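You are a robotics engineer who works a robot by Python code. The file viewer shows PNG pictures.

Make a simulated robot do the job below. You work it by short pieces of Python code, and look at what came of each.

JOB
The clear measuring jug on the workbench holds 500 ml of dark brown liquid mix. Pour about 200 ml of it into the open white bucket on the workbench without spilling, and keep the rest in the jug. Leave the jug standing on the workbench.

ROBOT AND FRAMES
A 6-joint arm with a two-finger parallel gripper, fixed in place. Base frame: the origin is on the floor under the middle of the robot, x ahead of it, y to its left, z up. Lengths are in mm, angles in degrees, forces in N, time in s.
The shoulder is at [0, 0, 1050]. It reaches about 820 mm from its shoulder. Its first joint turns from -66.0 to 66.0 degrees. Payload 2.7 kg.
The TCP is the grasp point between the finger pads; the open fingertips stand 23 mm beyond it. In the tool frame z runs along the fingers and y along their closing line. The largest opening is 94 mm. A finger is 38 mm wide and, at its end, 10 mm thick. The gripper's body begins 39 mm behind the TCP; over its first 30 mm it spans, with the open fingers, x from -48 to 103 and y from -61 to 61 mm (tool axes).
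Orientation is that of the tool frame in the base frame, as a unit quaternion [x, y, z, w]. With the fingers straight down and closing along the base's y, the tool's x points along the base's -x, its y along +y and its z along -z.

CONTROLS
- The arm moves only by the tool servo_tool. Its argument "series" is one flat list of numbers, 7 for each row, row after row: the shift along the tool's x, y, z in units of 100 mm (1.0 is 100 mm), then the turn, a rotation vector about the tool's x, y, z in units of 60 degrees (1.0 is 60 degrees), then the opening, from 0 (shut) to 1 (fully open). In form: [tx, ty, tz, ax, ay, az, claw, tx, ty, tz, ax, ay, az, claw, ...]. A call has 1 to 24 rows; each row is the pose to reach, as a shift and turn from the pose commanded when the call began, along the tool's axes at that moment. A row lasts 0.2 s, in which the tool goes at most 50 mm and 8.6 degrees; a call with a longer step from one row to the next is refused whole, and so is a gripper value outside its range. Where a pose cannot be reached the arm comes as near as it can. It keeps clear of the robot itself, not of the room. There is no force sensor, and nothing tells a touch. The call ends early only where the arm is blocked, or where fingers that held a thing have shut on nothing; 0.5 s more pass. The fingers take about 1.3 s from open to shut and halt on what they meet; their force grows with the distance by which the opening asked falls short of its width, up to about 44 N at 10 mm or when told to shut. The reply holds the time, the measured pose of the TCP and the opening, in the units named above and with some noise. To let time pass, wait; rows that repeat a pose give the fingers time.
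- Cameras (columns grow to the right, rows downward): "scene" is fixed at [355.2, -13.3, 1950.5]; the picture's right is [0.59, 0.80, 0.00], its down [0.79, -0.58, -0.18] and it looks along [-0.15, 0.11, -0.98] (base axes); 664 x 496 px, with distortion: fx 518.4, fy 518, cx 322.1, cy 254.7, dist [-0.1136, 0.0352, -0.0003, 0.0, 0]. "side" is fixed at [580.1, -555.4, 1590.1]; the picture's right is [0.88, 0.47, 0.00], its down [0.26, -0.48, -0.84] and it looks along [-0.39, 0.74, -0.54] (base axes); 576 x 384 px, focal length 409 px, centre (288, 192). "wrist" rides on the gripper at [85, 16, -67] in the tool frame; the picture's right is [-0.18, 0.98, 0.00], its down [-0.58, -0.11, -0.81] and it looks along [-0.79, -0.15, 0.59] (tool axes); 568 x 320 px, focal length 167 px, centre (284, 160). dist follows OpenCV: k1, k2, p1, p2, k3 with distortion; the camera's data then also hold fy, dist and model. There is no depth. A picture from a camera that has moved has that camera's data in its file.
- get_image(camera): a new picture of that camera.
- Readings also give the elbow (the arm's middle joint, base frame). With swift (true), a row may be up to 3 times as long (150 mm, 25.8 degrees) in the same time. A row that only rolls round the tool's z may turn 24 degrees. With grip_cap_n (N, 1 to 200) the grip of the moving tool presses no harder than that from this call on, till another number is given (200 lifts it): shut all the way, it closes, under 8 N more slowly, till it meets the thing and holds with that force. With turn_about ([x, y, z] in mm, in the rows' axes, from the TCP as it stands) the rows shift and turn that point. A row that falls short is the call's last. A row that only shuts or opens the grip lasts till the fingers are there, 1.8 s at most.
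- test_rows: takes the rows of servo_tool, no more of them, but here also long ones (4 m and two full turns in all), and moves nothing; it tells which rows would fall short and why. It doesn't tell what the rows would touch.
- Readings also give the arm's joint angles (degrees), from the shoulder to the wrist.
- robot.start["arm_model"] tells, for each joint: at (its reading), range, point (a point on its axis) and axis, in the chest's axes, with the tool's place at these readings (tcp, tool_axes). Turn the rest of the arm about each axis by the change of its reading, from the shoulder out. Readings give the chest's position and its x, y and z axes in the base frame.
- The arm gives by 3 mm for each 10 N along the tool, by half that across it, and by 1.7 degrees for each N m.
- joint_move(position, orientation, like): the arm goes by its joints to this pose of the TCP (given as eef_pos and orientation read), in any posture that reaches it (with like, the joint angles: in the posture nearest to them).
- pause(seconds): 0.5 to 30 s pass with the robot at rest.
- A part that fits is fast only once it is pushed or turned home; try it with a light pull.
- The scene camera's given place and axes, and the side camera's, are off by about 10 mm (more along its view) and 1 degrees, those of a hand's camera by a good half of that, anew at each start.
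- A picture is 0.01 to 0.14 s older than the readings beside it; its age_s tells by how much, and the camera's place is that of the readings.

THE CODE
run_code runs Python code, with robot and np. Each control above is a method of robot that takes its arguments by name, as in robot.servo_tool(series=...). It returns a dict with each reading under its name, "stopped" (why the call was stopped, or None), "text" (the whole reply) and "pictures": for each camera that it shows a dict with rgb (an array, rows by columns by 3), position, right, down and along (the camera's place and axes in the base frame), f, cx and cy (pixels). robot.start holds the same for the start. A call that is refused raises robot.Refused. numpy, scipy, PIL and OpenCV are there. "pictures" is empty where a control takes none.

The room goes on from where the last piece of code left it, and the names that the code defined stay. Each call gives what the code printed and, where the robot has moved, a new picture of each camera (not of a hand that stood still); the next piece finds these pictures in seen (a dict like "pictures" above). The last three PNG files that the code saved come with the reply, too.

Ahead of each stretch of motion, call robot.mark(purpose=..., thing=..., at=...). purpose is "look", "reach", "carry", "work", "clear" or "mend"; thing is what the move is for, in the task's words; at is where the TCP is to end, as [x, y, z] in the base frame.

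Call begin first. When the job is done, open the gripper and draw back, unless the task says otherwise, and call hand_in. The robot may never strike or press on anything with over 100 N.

Request:
begin()

```text
The code runs in /workdir/runs/start0.
t: 0.0
eef_pos: [225.4, -188.2, 1360.8]
orientation: [0.001, 1.0, 0.0, 0.001]
opening: 94.0
joint angles: [30.4, -3.1, 0.0, 68.0, 0.0, 115.1, -30.4]
elbow: [10.4, -7.5, 1369.3]
chest position: [-0.7, -0.0, 1049.6]
chest axes: [[1.0, -0.0004, 0.0], [0.0004, 1.0, 0.0], [0.0, 0.0, 1.0]]
at 0 s; pictures: scene, wrist, side
```

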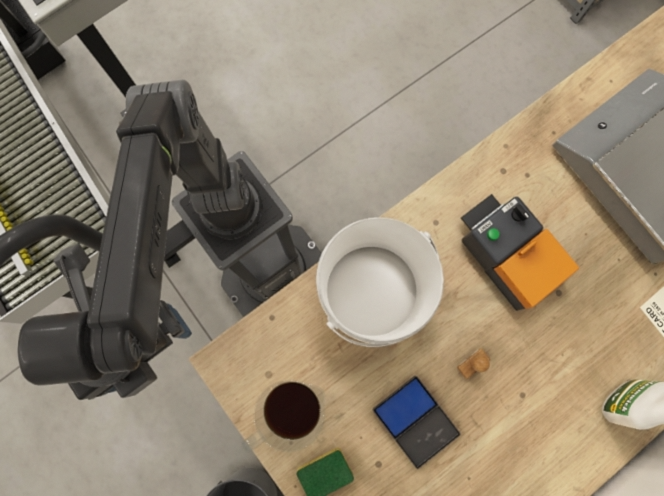

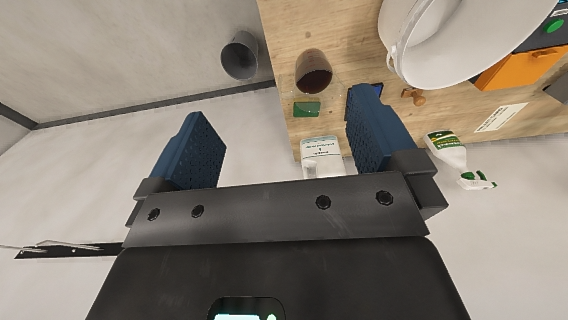

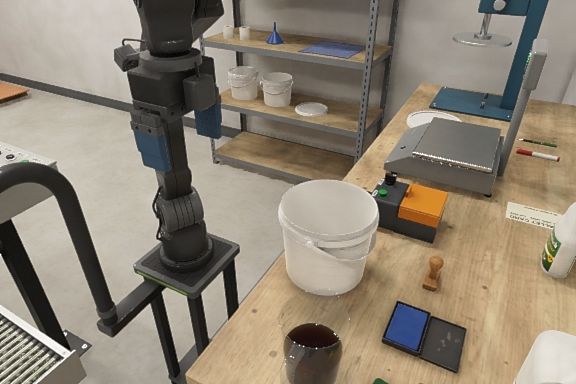

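```python
import cv2, json
from PIL import Image
S=robot.start
for k,v in S.items():
    if k!='pictures': print(k, v)
for c,p in S['pictures'].items():
    print(c,{k:v for k,v in p.items() if k!='rgb'})
def crop(p,box,s,name):
    im=Image.fromarray(p['rgb'] if isinstance(p,dict) else p).crop(box); im=im.resize((im.width*s,im.height*s),Image.BICUBIC); im.save(name)
P=S['pictures']
crop(P['scene'],(230,360,350,480),8,'a.png')
crop(P['side'],(250,274,380,384),8,'b.png')
crop(P['wrist'],(270,30,370,130),8,'c.png')
```

```text
stopped None
text t: 0.0
eef_pos: [225.4, -188.2, 1360.8]
orientation: [0.001, 1.0, 0.0, 0.001]
opening: 94.0
joint angles: [30.4, -3.1, 0.0, 68.0, 0.0, 115.1, -30.4]
elbow: [10.4, -7.5, 1369.3]
chest position: [-0.7, -0.0, 1049.6]
chest axes: [[1.0, -0.0004, 0.0], [0.0004, 1.0, 0.0], [0.0, 0.0, 1.0]]
t 0.0
eef_pos [225.4, -188.2, 1360.8]
orientation [0.001, 1.0, 0.0, 0.001]
opening 94.0
joint angles [30.4, -3.1, 0.0, 68.0, 0.0, 115.1, -30.4]
elbow [10.4, -7.5, 1369.3]
chest position [-0.7, -0.0, 1049.6]
chest axes [[1.0, -0.0004, 0.0], [0.0004, 1.0, 0.0], [0.0, 0.0, 1.0]]
arm_model {'at': [30.45, -3.05, 0.0, 67.97, 0.0, 115.08, -30.41], 'range': [[-64.0, 64.0], [-84.0, 118.0], [0.0, 0.0], [2.0, 147.0], [-164.0, 164.0], [-115.0, 115.0], [-172.0, 172.0]], 'point': [[0.0, 0.0, -117.0], [0.0, 0.0, 0.0], [-4.4, 2.6, 95.9], [9.6, -5.6, 321.0], [79.2, -46.6, 390.0], [224.5, -188.4, 482.3], [224.5, -188.4, 417.3]], 'axis': [[0.0, 0.0, -1.0], [0.5068, 0.8621, 0.0], [0.0, 0.0, 0.0], [0.5068, 0.8621, 0.0], [0.7808, -0.459, 0.4239], [0.5068, 0.8621, 0.0], [0.0, -0.0001, -1.0]], 'slides': [False, False, False, False, False, False, False], 'tcp': [224.5, -188.4, 310.3], 'tool_axes': [[-1.0, 0.0008, 0.0], [0.0008, 1.0, -0.0001], [0.0, -0.0001, -1.0]]}
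scene {'position': array([ 355.2,  -13.3, 1950.5]), 'right': array([0.595 , 0.8037, 0.    ]), 'down': array([ 0.79  , -0.5848, -0.1844]), 'along': array([-0.1482,  0.1097, -0.9829]), 'f': 518.4, 'cx': 322.1, 'cy': 254.7, 'fy': 518.0, 'dist': array([-0.1136,  0.0352, -0.0003,  0.    ,  0.    ]), 'model': 'radial', 'age_s': 0.128}
wrist {'position': array([ 140.1, -172.4, 1427.4]), 'right': array([0.1847, 0.9828, 0.0011]), 'down': array([ 0.581 , -0.11  ,  0.8064]), 'along': array([ 0.7927, -0.1483, -0.5914]), 'f': 167.2, 'cx': 284.0, 'cy': 160.0, 'age_s': 0.131}
side {'position': array([ 580.1, -555.4, 1590.1]), 'right': array([0.8837, 0.4681, 0.    ]), 'down': array([ 0.255 , -0.4814, -0.8386]), 'along': array([-0.3926,  0.741 , -0.5447]), 'f': 409.1, 'cx': 288.0, 'cy': 192.0, 'age_s': 0.117}
at 0 s; pictures: a.png, b.png, c.png
```

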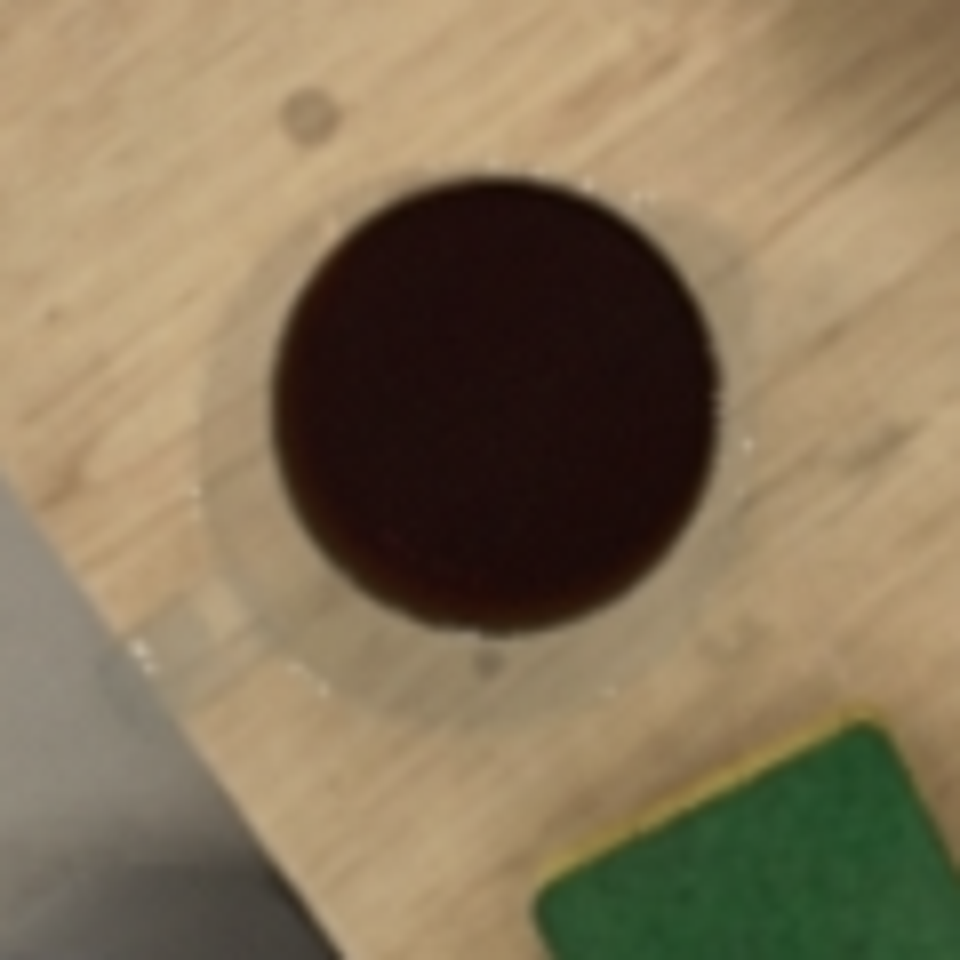

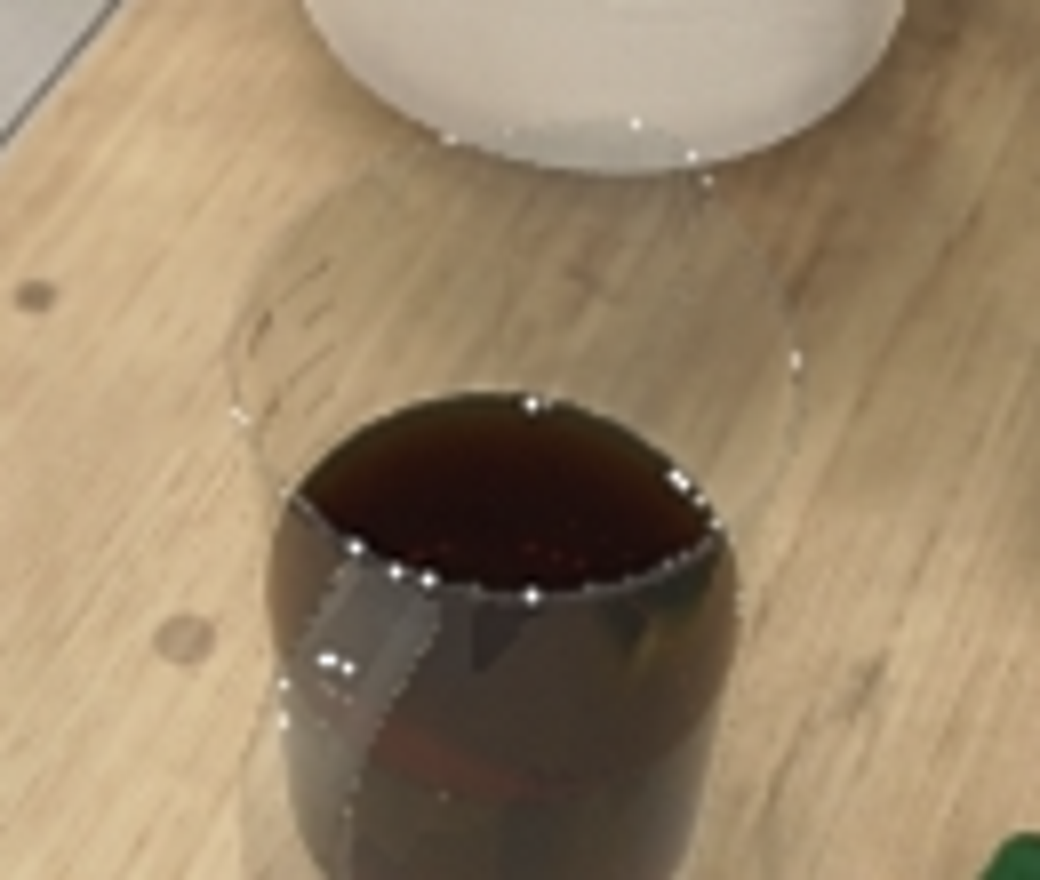

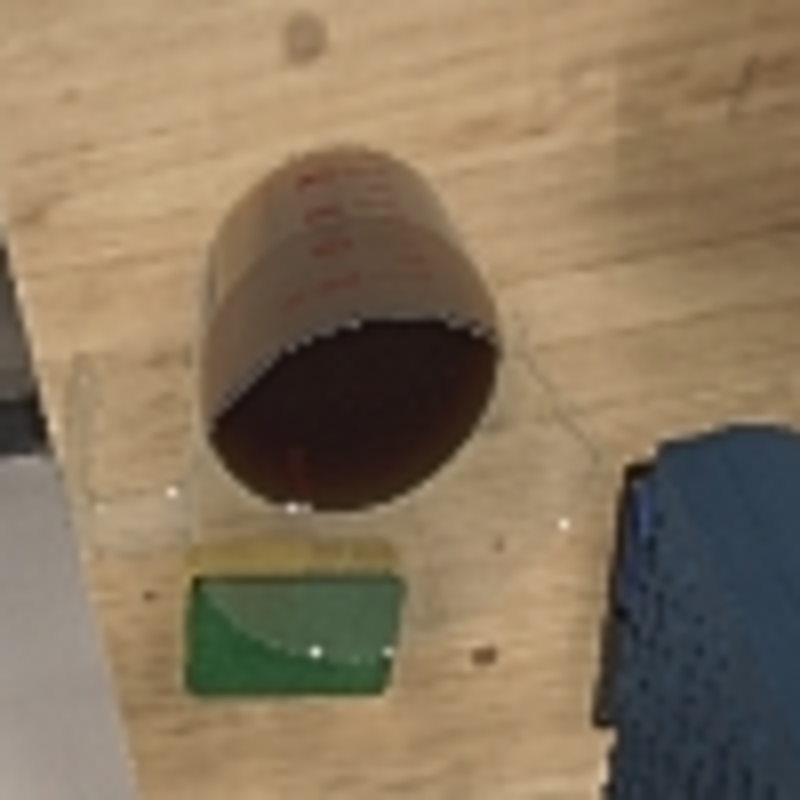

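```python
def avg(cam,n=8):
    ims=[];
    for i in range(n):
        r=robot.get_image(camera=cam); p=r['pictures'][cam]; ims.append(p['rgb'].astype(np.float32))
    p=dict(p); p['avg']=np.mean(ims,0); p['rgb']=p['avg'].round().astype(np.uint8); print(cam,r.get('t'),np.std(ims,0).mean())
    return p
A={c:avg(c) for c in ['scene','side','wrist']}
def ray(p,u,v):
    x=(u-p['cx'])/p['f']; y=(v-p['cy'])/p.get('fy',p['f'])
    if 'dist' in p:
        K=np.array([[p['f'],0,p['cx']],[0,p['fy'],p['cy']],[0,0,1]])
        x,y=cv2.undistortPoints(np.array([[[u,v]]],float),K,np.array(p['dist']))[0,0]
    d=p['along']+x*p['right']+y*p['down']; return d/np.linalg.norm(d)
def proj(p,X):
    X=np.atleast_2d(X)-p['position']; z=X@p['along']; x=X@p['right']/z; y=X@p['down']/z
    if 'dist' in p:
        k1,k2,p1,p2,k3=p['dist']; r2=x*x+y*y; g=1+k1*r2+k2*r2*r2
        x,y=x*g+2*p1*x*y+p2*(r2+2*x*x), y*g+p1*(r2+2*y*y)+2*p2*x*y
    return np.stack([p['cx']+p['f']*x,p['cy']+p.get('fy',p['f'])*y],-1)
def onz(p,u,v,z):
    d=ray(p,u,v); return p['position']+d*(z-p['position'][2])/d[2]
def tri(obs):
    M=np.zeros((3,3));b=np.zeros(3)
    for p,u,v in obs:
        d=ray(p,u,v);Q=np.eye(3)-np.outer(d,d);M+=Q;b+=Q@p['position']
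    X=np.linalg.solve(M,b); return X,[np.round(proj(p,X)[0]-[u,v],1) for p,u,v in obs]
for c in A: crop(A[c],(0,0,A[c]['rgb'].shape[1],A[c]['rgb'].shape[0]),3 if c!='scene' else 2,c+'.png')
```

```text
scene None 0.71052
side None 0.72681004
wrist None 3.5503929
at 0 s; pictures: scene.png, side.png, wrist.png
```

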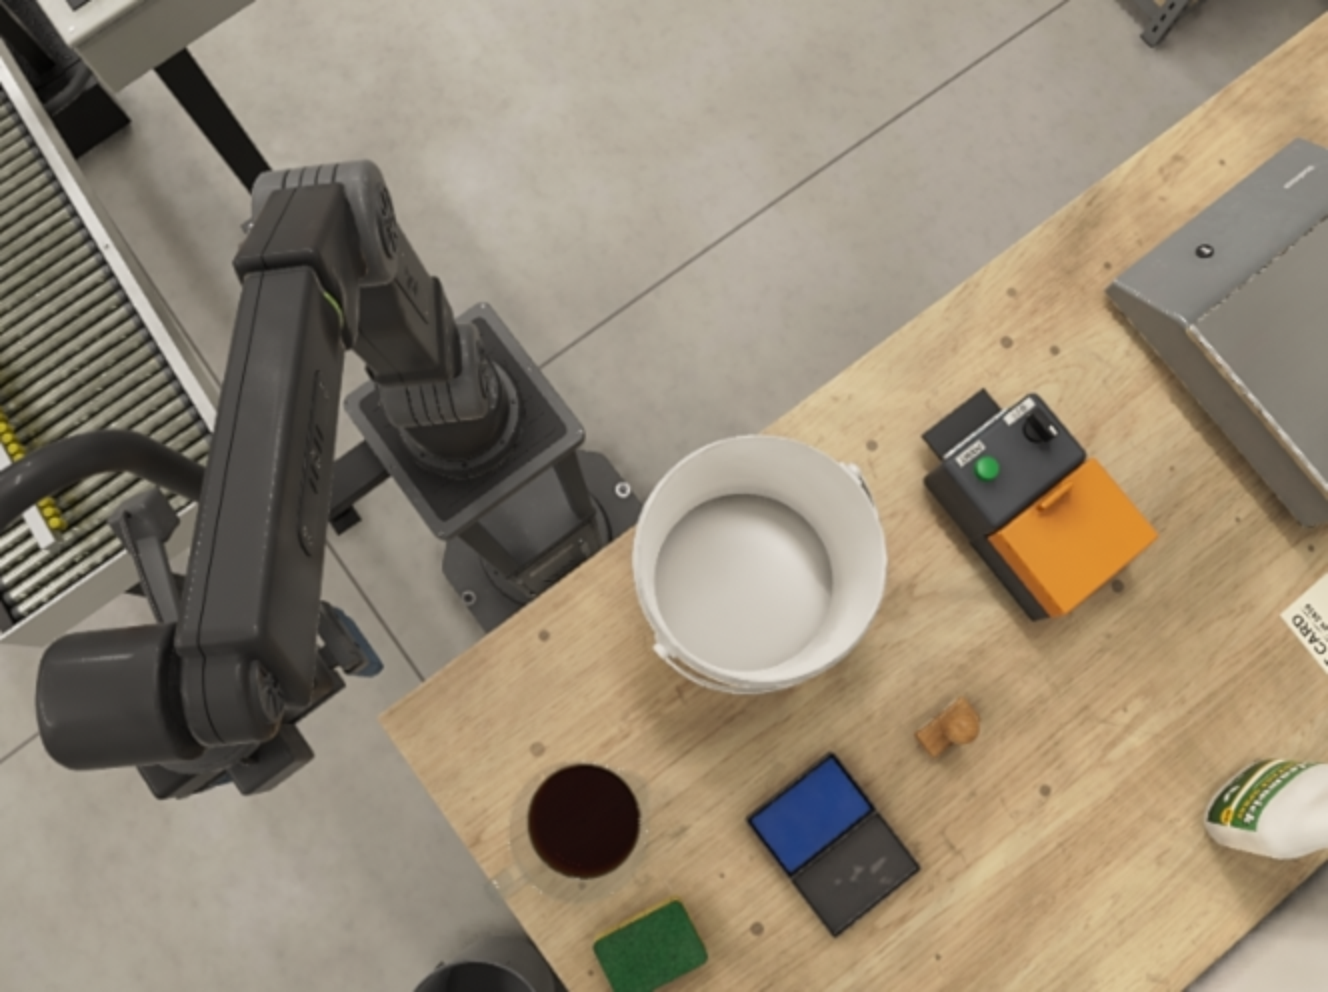

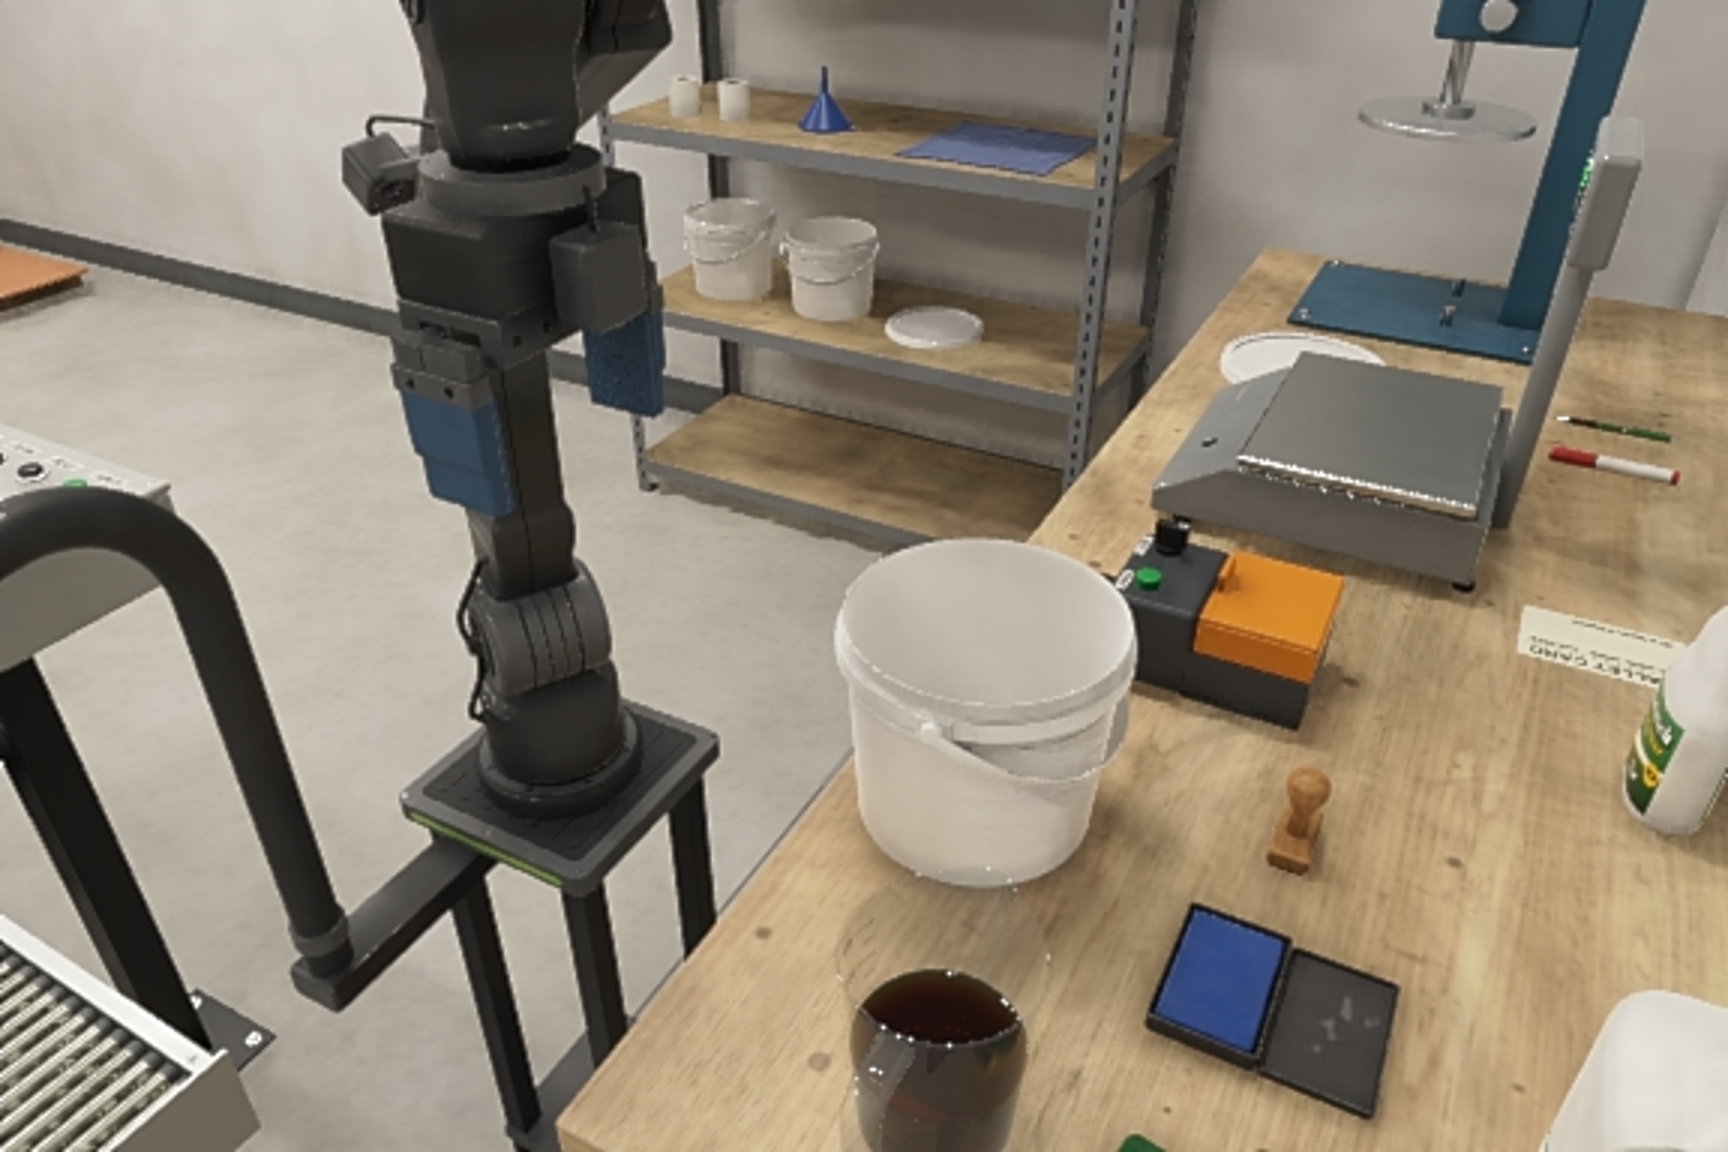

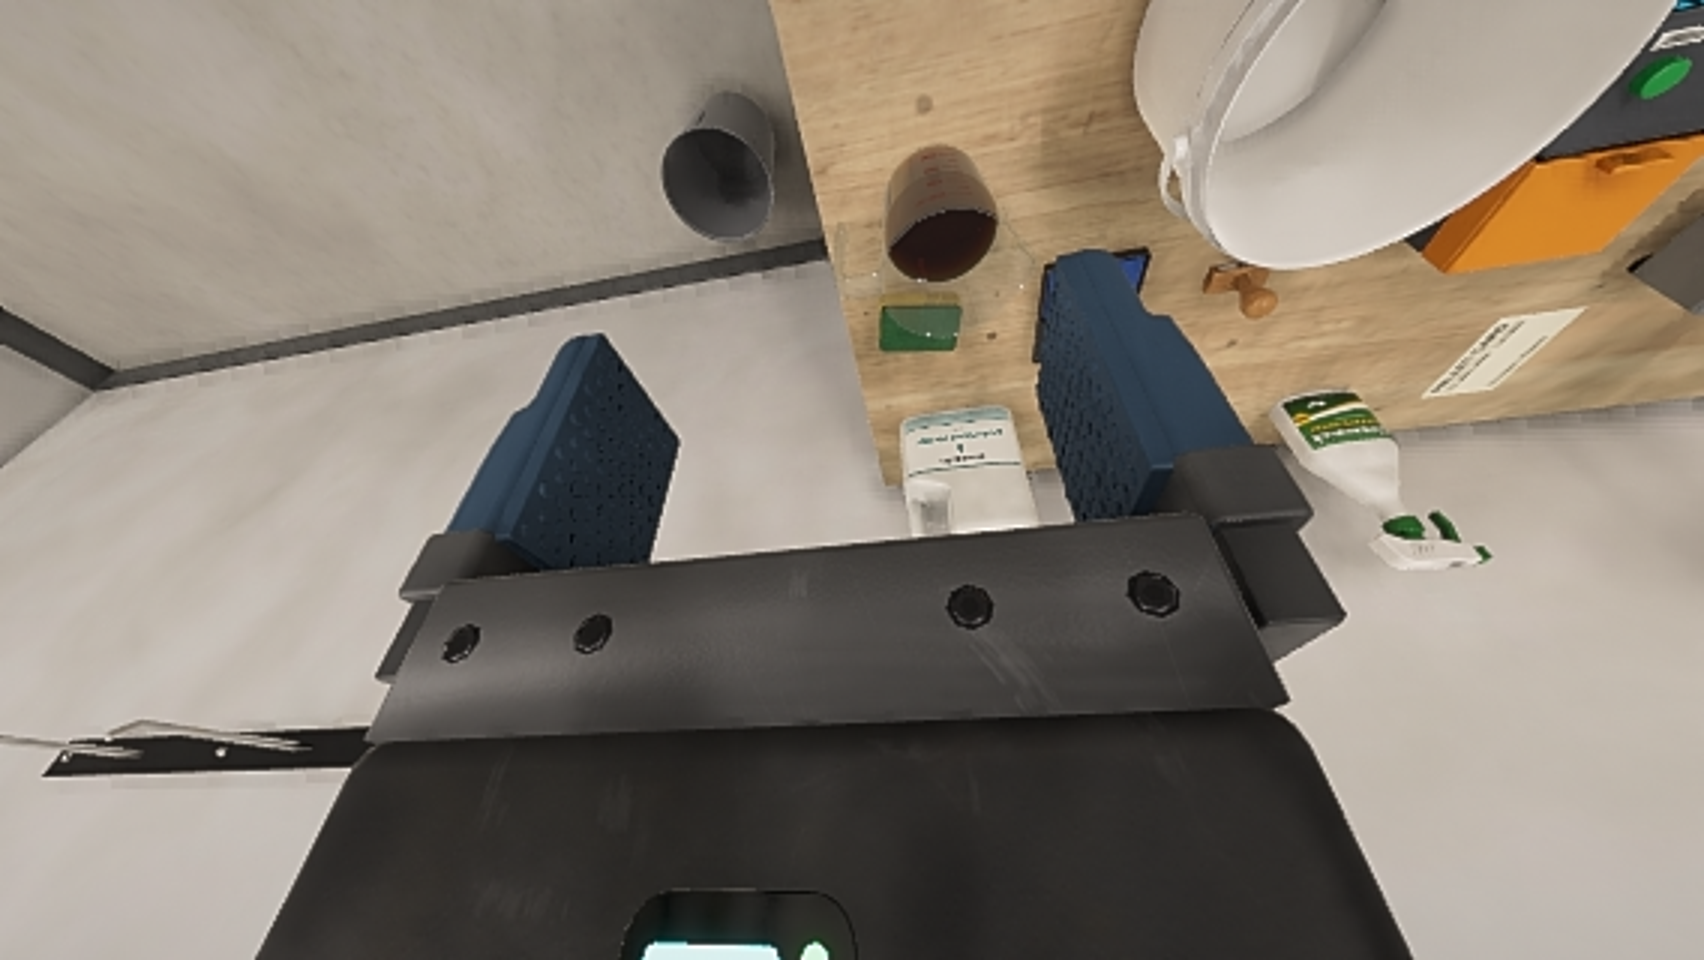

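```python
sc,sd,wr=A['scene'],A['side'],A['wrist']
def blob(p,u,v,r=5):
    g=p['avg'].mean(2); u0,v0=int(u),int(v)
    w=g[v0-r:v0+r+1,u0-r:u0+r+1]; bg=np.median(np.r_[w[0],w[-1],w[:,0],w[:,-1]]); d=bg-w; d=np.clip(d-0.4*d.max(),0,None)
    yy,xx=np.mgrid[v0-r:v0+r+1,u0-r:u0+r+1]; return round((d*xx).sum()/d.sum()+.5,2),round((d*yy).sum()/d.sum()+.5,2)
F={'k1':{'scene':blob(sc,272,318),'side':blob(sd,254.3,311)},
'k2':{'scene':blob(sc,268.7,374.6,6),'side':blob(sd,273.1,353.9,6),'wrist':blob(wr,308,34.7)},
'k3':{'scene':blob(sc,522.5,395.5),'side':blob(sd,484.3,287.3),'wrist':blob(wr,410.7,114.3,4)},
'k4':{'scene':blob(sc,378.5,464.5),'wrist':blob(wr,330.5,112,3)},
'k5':{'scene':blob(sc,361,437.7,3),'side':blob(sd,389,370,3)},
'k6':{'scene':blob(sc,468.7,478.5,3),'side':blob(sd,506.3,362.5,3)},
'corner':{'scene':(190.3,358.5),'side':(186.2,372.9)},
'btn':{'scene':(493.7,234),'side':(382.8,192.2),'wrist':(555,26)},
'o1':{'scene':(579,267.5),'side':(448.3,192.5)},
'o2':{'scene':(529.5,308),'side':(439.7,218),'wrist':(515,88)},
'stamp':{'scene':(481.5,363.5),'side':(436,263),'wrist':(419.8,100.3)},
'card':{'scene':(641,305.5),'side':(506,217.3),'wrist':(474.3,132.3)},
}
for k,o in F.items():
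    X,e=tri([(A[c],*uv) for c,uv in o.items()]); print(k,o,X.round(1),e)
def enh(p,box,s,name,g=2.5,pts=None,lines=None):
    a=(p['avg'] if 'avg' in p else p['rgb'].astype(np.float32))[box[1]:box[3],box[0]:box[2]]
    m=np.median(a.reshape(-1,3),0); 
    if g!=1: a=np.clip((a-m)*g+150,0,255)
    a=cv2.resize(a.astype(np.uint8),None,fx=s,fy=s,interpolation=cv2.INTER_CUBIC)
    for x in range((box[0]//10+1)*10,box[2],10 if s>4 else 20):
        cv2.line(a,((x-box[0])*s,0),((x-box[0])*s,8),(255,0,0),1);cv2.putText(a,str(x),((x-box[0])*s-12,20),0,.4,(255,0,0))
    for y in range((box[1]//10+1)*10,box[3],10 if s>4 else 20):
        cv2.line(a,(0,(y-box[1])*s),(8,(y-box[1])*s),(255,0,0),1);cv2.putText(a,str(y),(10,(y-box[1])*s+4),0,.4,(255,0,0))
    if lines is not None:
        for L in lines:
            q=(proj(p,L)-box[:2])*s
            cv2.polylines(a,[q.round().astype(np.int32)],False,(0,255,255),1)
    Image.fromarray(a).save(name)
enh(sc,(235,365,345,465),9,'a.png',4);enh(sd,(255,274,375,384),9,'b.png',2.5);enh(wr,(265,35,365,125),10,'c.png',3)
```

```text
k1 {'scene': (np.float64(272.06), np.float64(317.94)), 'side': (np.float64(254.46), np.float64(311.07))} [237.5 -56.6 892.4] [array([-1.4, -0.7]), array([1.5, 0.1])]
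k2 {'scene': (np.float64(268.91), np.float64(374.76)), 'side': (np.float64(273.3), np.float64(353.86)), 'wrist': (np.float64(308.18), np.float64(35.12))} [ 321.9 -130.8  884. ] [array([-3.3, -1.9]), array([-0.3,  2.6]), array([2.7, 2.2])]
k3 {'scene': (np.float64(522.67), np.float64(395.43)), 'side': (np.float64(484.86), np.float64(287.56)), 'wrist': (np.float64(410.57), np.float64(114.55))} [671.  260.1 877.6] [array([-1.9, -0.8]), array([0.7, 2. ]), array([1.6, 0.7])]
k4 {'scene': (np.float64(378.56), np.float64(464.54)), 'wrist': (np.float64(330.61), np.float64(112.01))} [609.  -60.4 856.3] [array([-0.8,  1.4]), array([ 0.7, -0.4])]
k5 {'scene': (np.float64(361.01), np.float64(437.89)), 'side': (np.float64(389.06), np.float64(370.02))} [534.7 -54.  887.5] [array([-1.6, -1.1]), array([2.1, 0.1])]
k6 {'scene': (np.float64(468.99), np.float64(478.62)), 'side': (np.float64(506.39), np.float64(362.87))} [730.1  70.  883.2] [array([-1.3, -1.2]), array([2. , 0.1])]
corner {'scene': (190.3, 358.5), 'side': (186.2, 372.9)} [ 204.5 -239.8  893. ] [array([-2.4, -1. ]), array([2.8, 0.2])]
btn {'scene': (493.7, 234), 'side': (382.8, 192.2), 'wrist': (555, 26)} [371.4 388.3 979.6] [array([-0.7, -1.4]), array([-0.3,  1.4]), array([0.8, 1.9])]
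o1 {'scene': (579, 267.5), 'side': (448.3, 192.5)} [528.1 484.4 975.8] [array([0. , 0.1]), array([-0.1, -0. ])]
o2 {'scene': (529.5, 308), 'side': (439.7, 218), 'wrist': (515, 88)} [518.8 368.2 985.5] [array([ 5.1, -9.1]), array([-2.6, -7.6]), array([-22.4,   4. ])]
stamp {'scene': (481.5, 363.5), 'side': (436, 263), 'wrist': (419.8, 100.3)} [555.4 219.1 937.8] [array([-1.9, -1.3]), array([0.5, 2.2]), array([1.7, 1.1])]
card {'scene': (641, 305.5), 'side': (506, 217.3), 'wrist': (474.3, 132.3)} [690.5 498.5 957.5] [array([-9.7, 24.3]), array([ 5.4, -5.9]), array([16.6, -8.5])]
at 0 s; pictures: a.png, b.png, c.png
```

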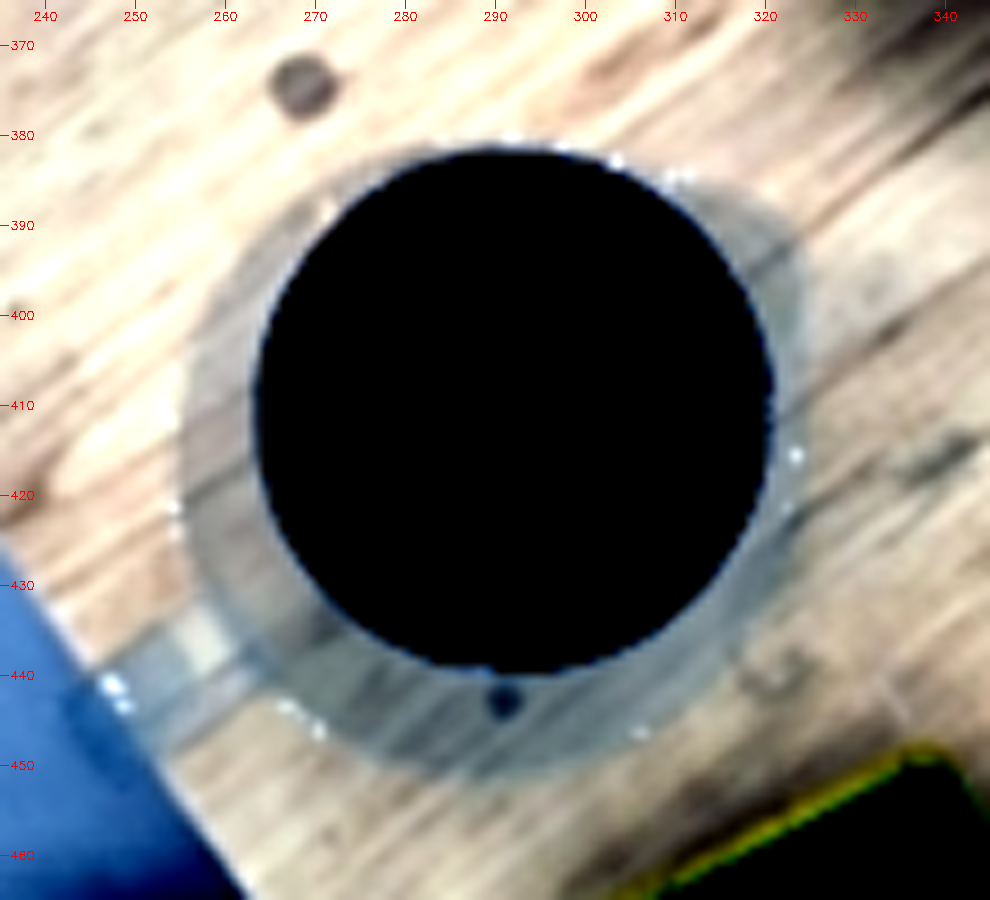

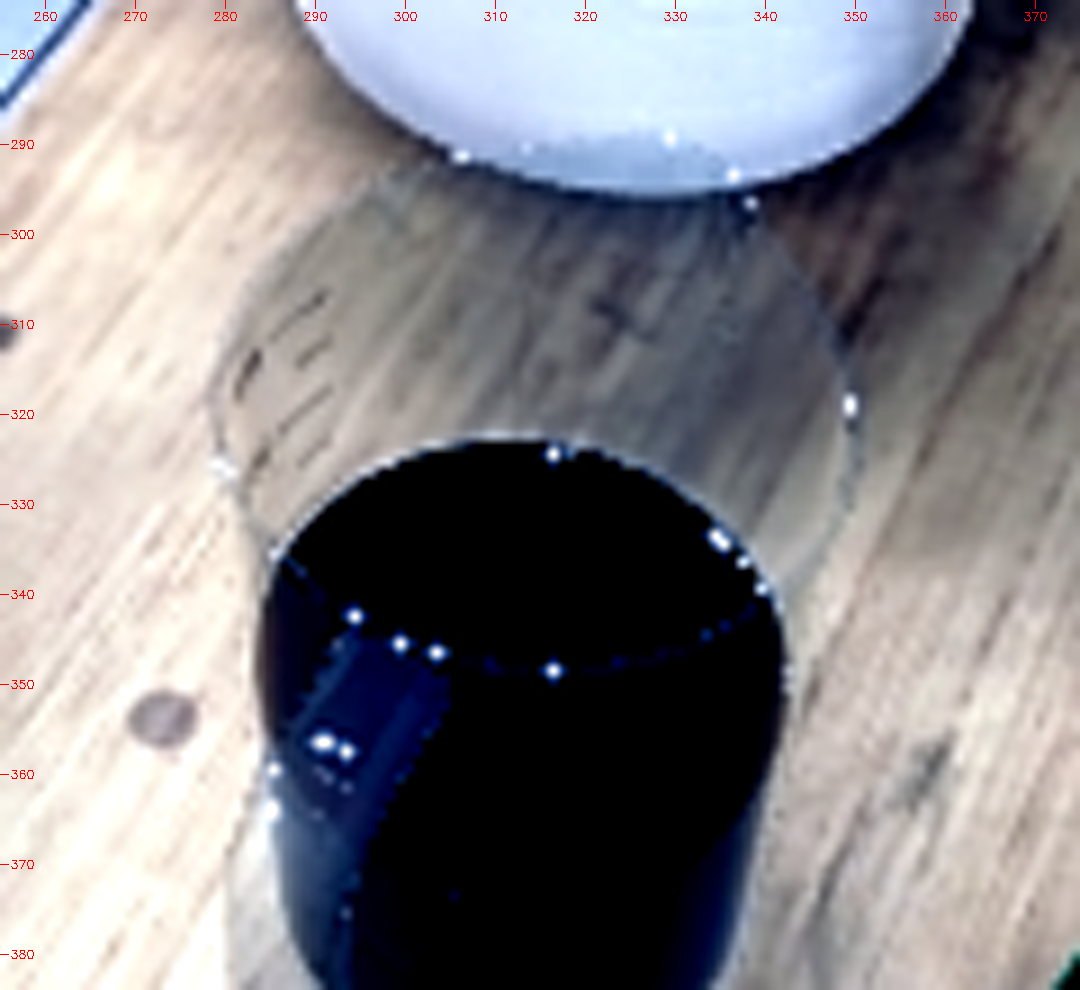

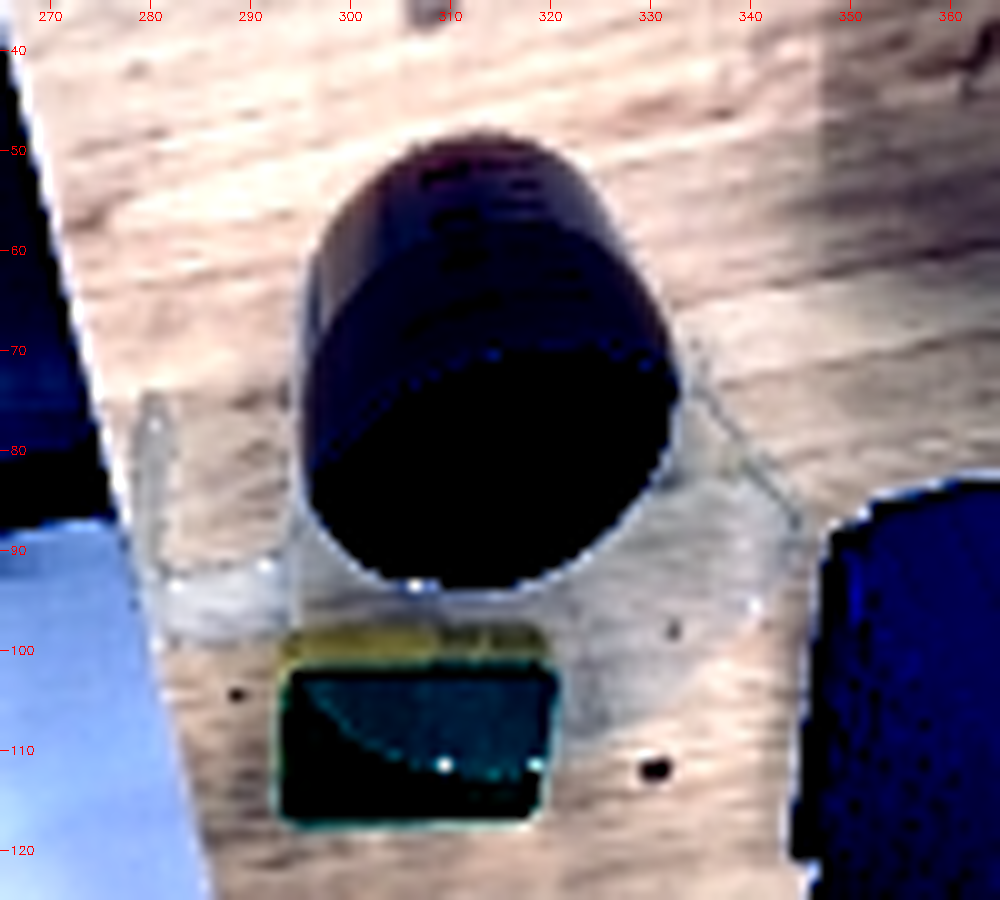

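```python
enh(sd,(105,30,235,185),7,'a.png',1.6);enh(sc,(40,240,200,410),6,'b.png',1.5);enh(wr,(130,70,450,250),4,'c.png',1)
```

```text
at 0 s; pictures: a.png, b.png, c.png
```

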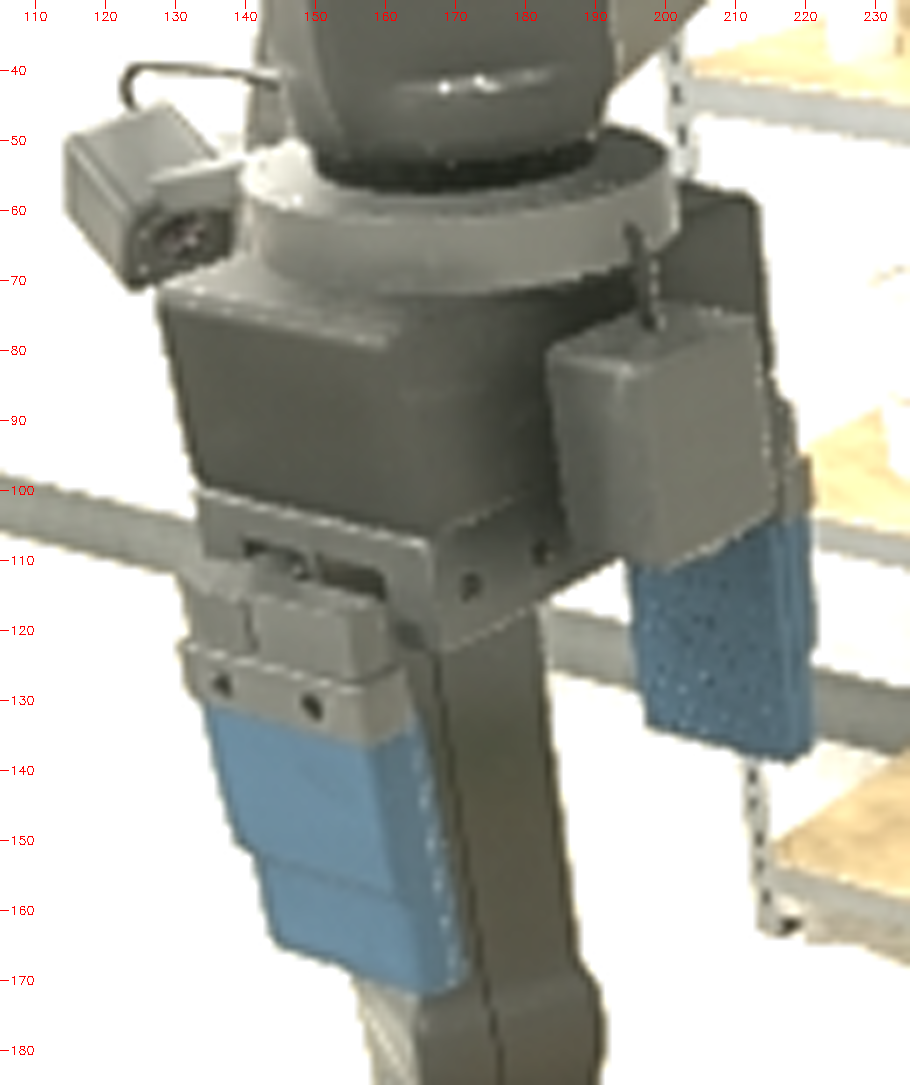

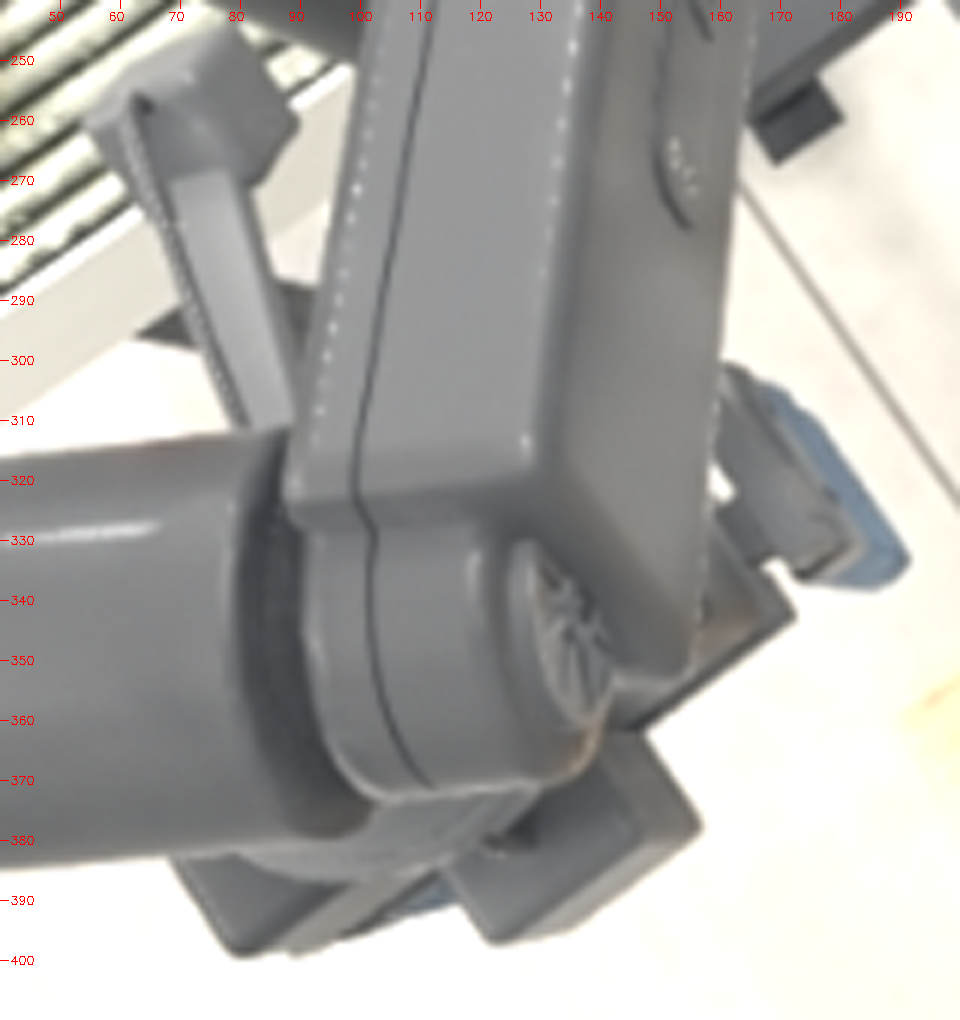

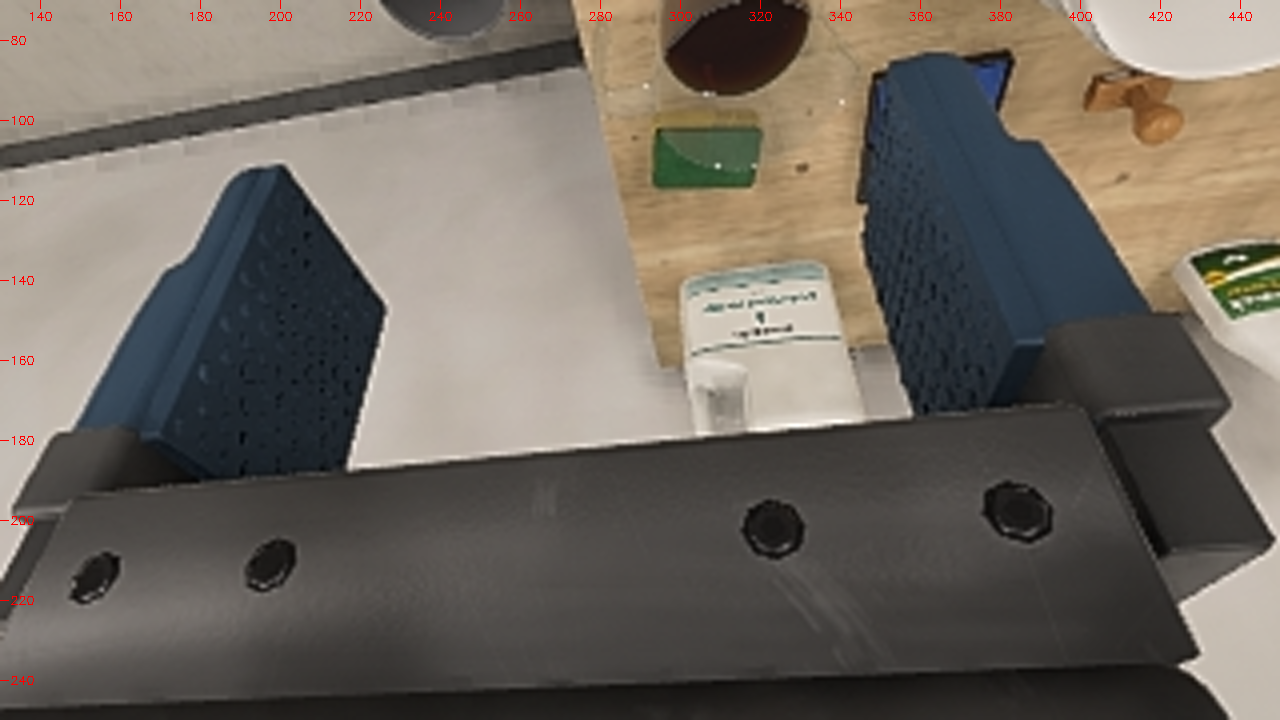

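```python
enh(sd,(125,215,250,310),8,'a.png',1);enh(sc,(160,140,305,280),7,'b.png',1);enh(sd,(270,170,400,305),7,'c.png',1)
```

```text
at 0 s; pictures: a.png, b.png, c.png
```

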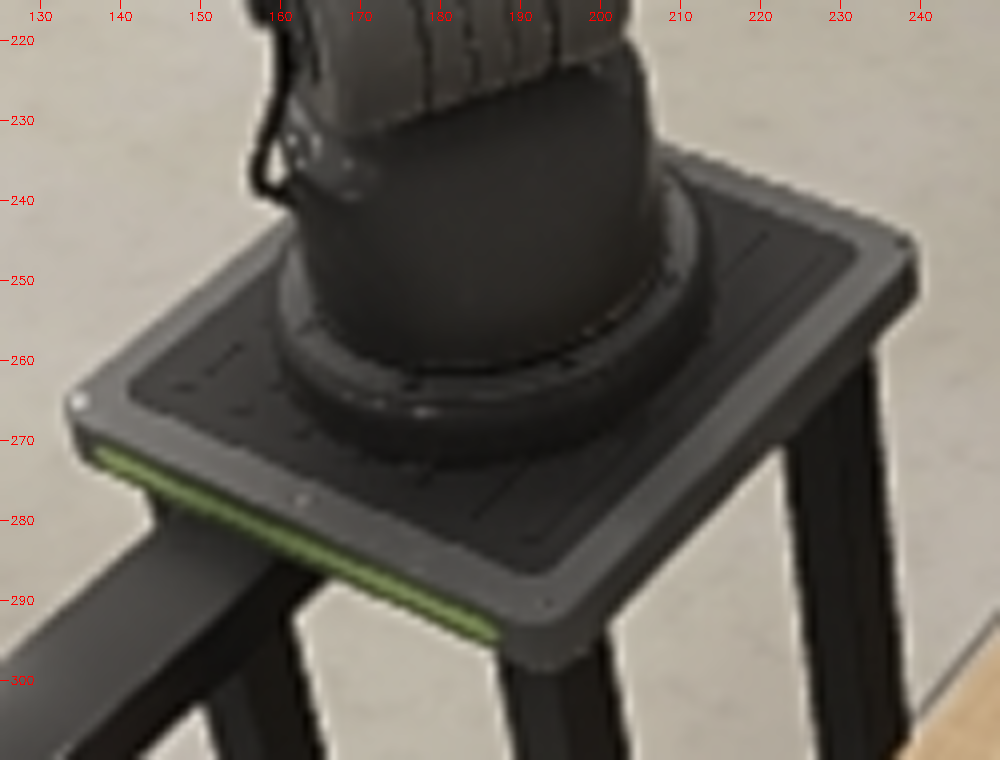

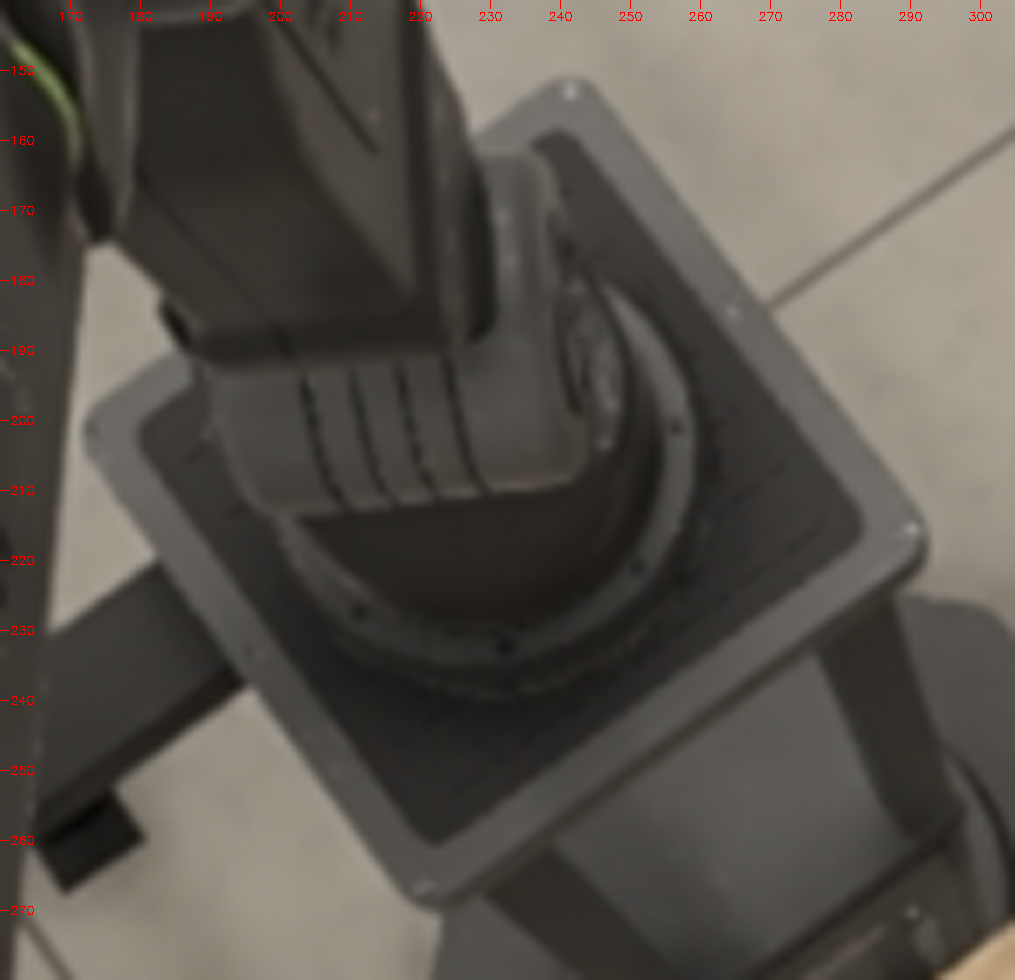

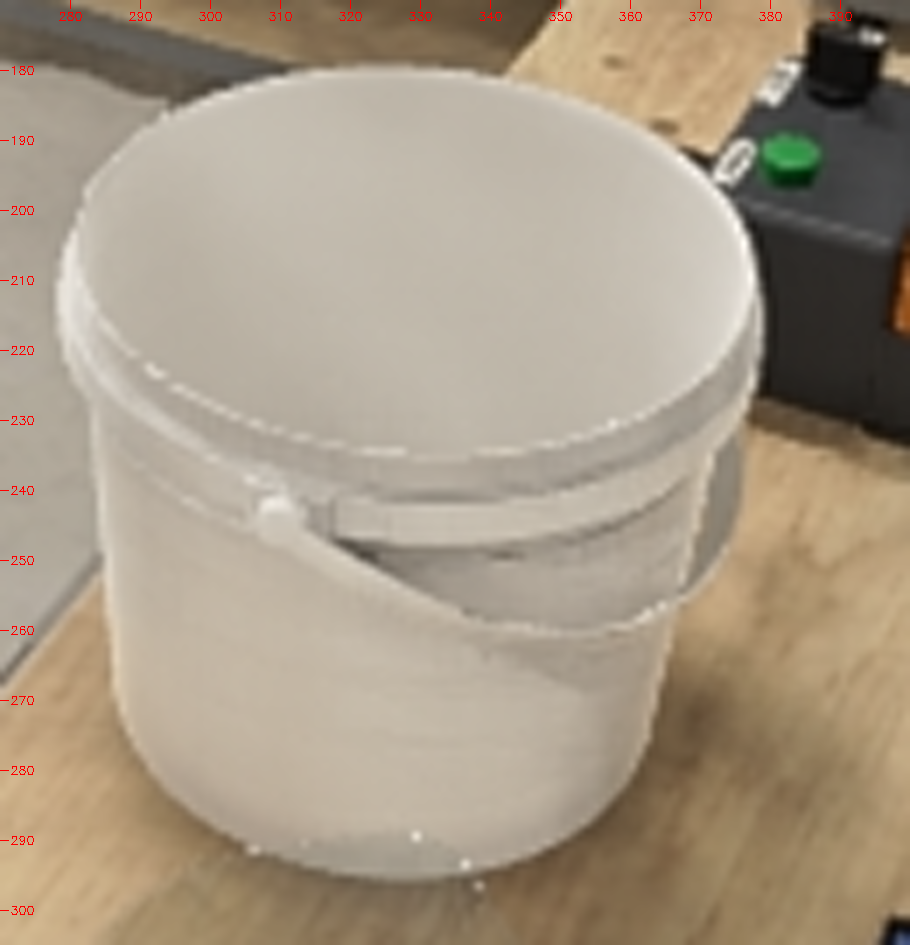

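```python
from scipy.optimize import least_squares
from scipy.spatial.transform import Rotation as Ro, Slerp
def pose(r): return np.array(r['eef_pos'],float),Ro.from_quat(r['orientation']).as_matrix()
p0,R0=pose(S)
p0=np.array([224.9,-188.3,1360.4])
# nominal wrist mount
wR=R0.T@np.stack([wr['right'],wr['down'],wr['along']],1); wt=np.array([85.2,15.9,-66.8])
print(wR, R0.T@(wr['position']-p0))
def adj(p,d):
    q=dict(p); R=Ro.from_rotvec(np.radians(d[3:6])).as_matrix(); q['position']=p['position']+d[:3]
    for k in ['right','down','along']: q[k]=R@p[k]
    return q
def wcam(p,pos,R,d):
    q=dict(p); M=R@Ro.from_rotvec(np.radians(d[3:6])).as_matrix()@wR; q['position']=pos+R@(wt+d[:3]); q['right'],q['down'],q['along']=M.T; return q
F.pop('o2',None);F.pop('card',None)
F['k7']={'scene':blob(sc,503.5,171),'side':blob(sd,364.7,188,4)}
F['k8']={'scene':blob(sc,553.7,132.7,3),'side':blob(sd,357.7,179,3)}
F['k9']={'scene':blob(sc,558.7,293,5),'side':blob(sd,449.7,227,5)}
for k in ['k7','k8','k9']: print(k,F[k],tri([(A[c],*uv) for c,uv in F[k].items()]))
```

```text
[[-1.82735865e-01 -5.82830472e-01 -7.91810631e-01]
 [ 9.83167436e-01 -1.08836170e-01 -1.46715489e-01]
 [-7.32564135e-04 -8.05236170e-01  5.92984511e-01]] [ 84.69746101  15.73050254 -67.16949746]
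k7 {'scene': (np.float64(503.39), np.float64(171.23)), 'side': (np.float64(366.44), np.float64(189.79))} (array([282.92188259, 539.63504276, 879.67945677]), [array([0.8, 0.5]), array([-0.7, -0. ])])
k8 {'scene': (np.float64(553.79), np.float64(132.91)), 'side': (np.float64(357.87), np.float64(178.98))} (array([241.29158266, 712.97434534, 821.59897574]), [array([-15.7,  -6.5]), array([10.9, -1.4])])
k9 {'scene': (np.float64(558.45), np.float64(292.82)), 'side': (np.float64(447.61), np.float64(226.82))} (array([553.70313166, 456.51251379, 885.41648145]), [array([-1.6, -1. ]), array([ 1.4, -0.1])])
at 0 s; pictures: none, as the robot has not moved
```

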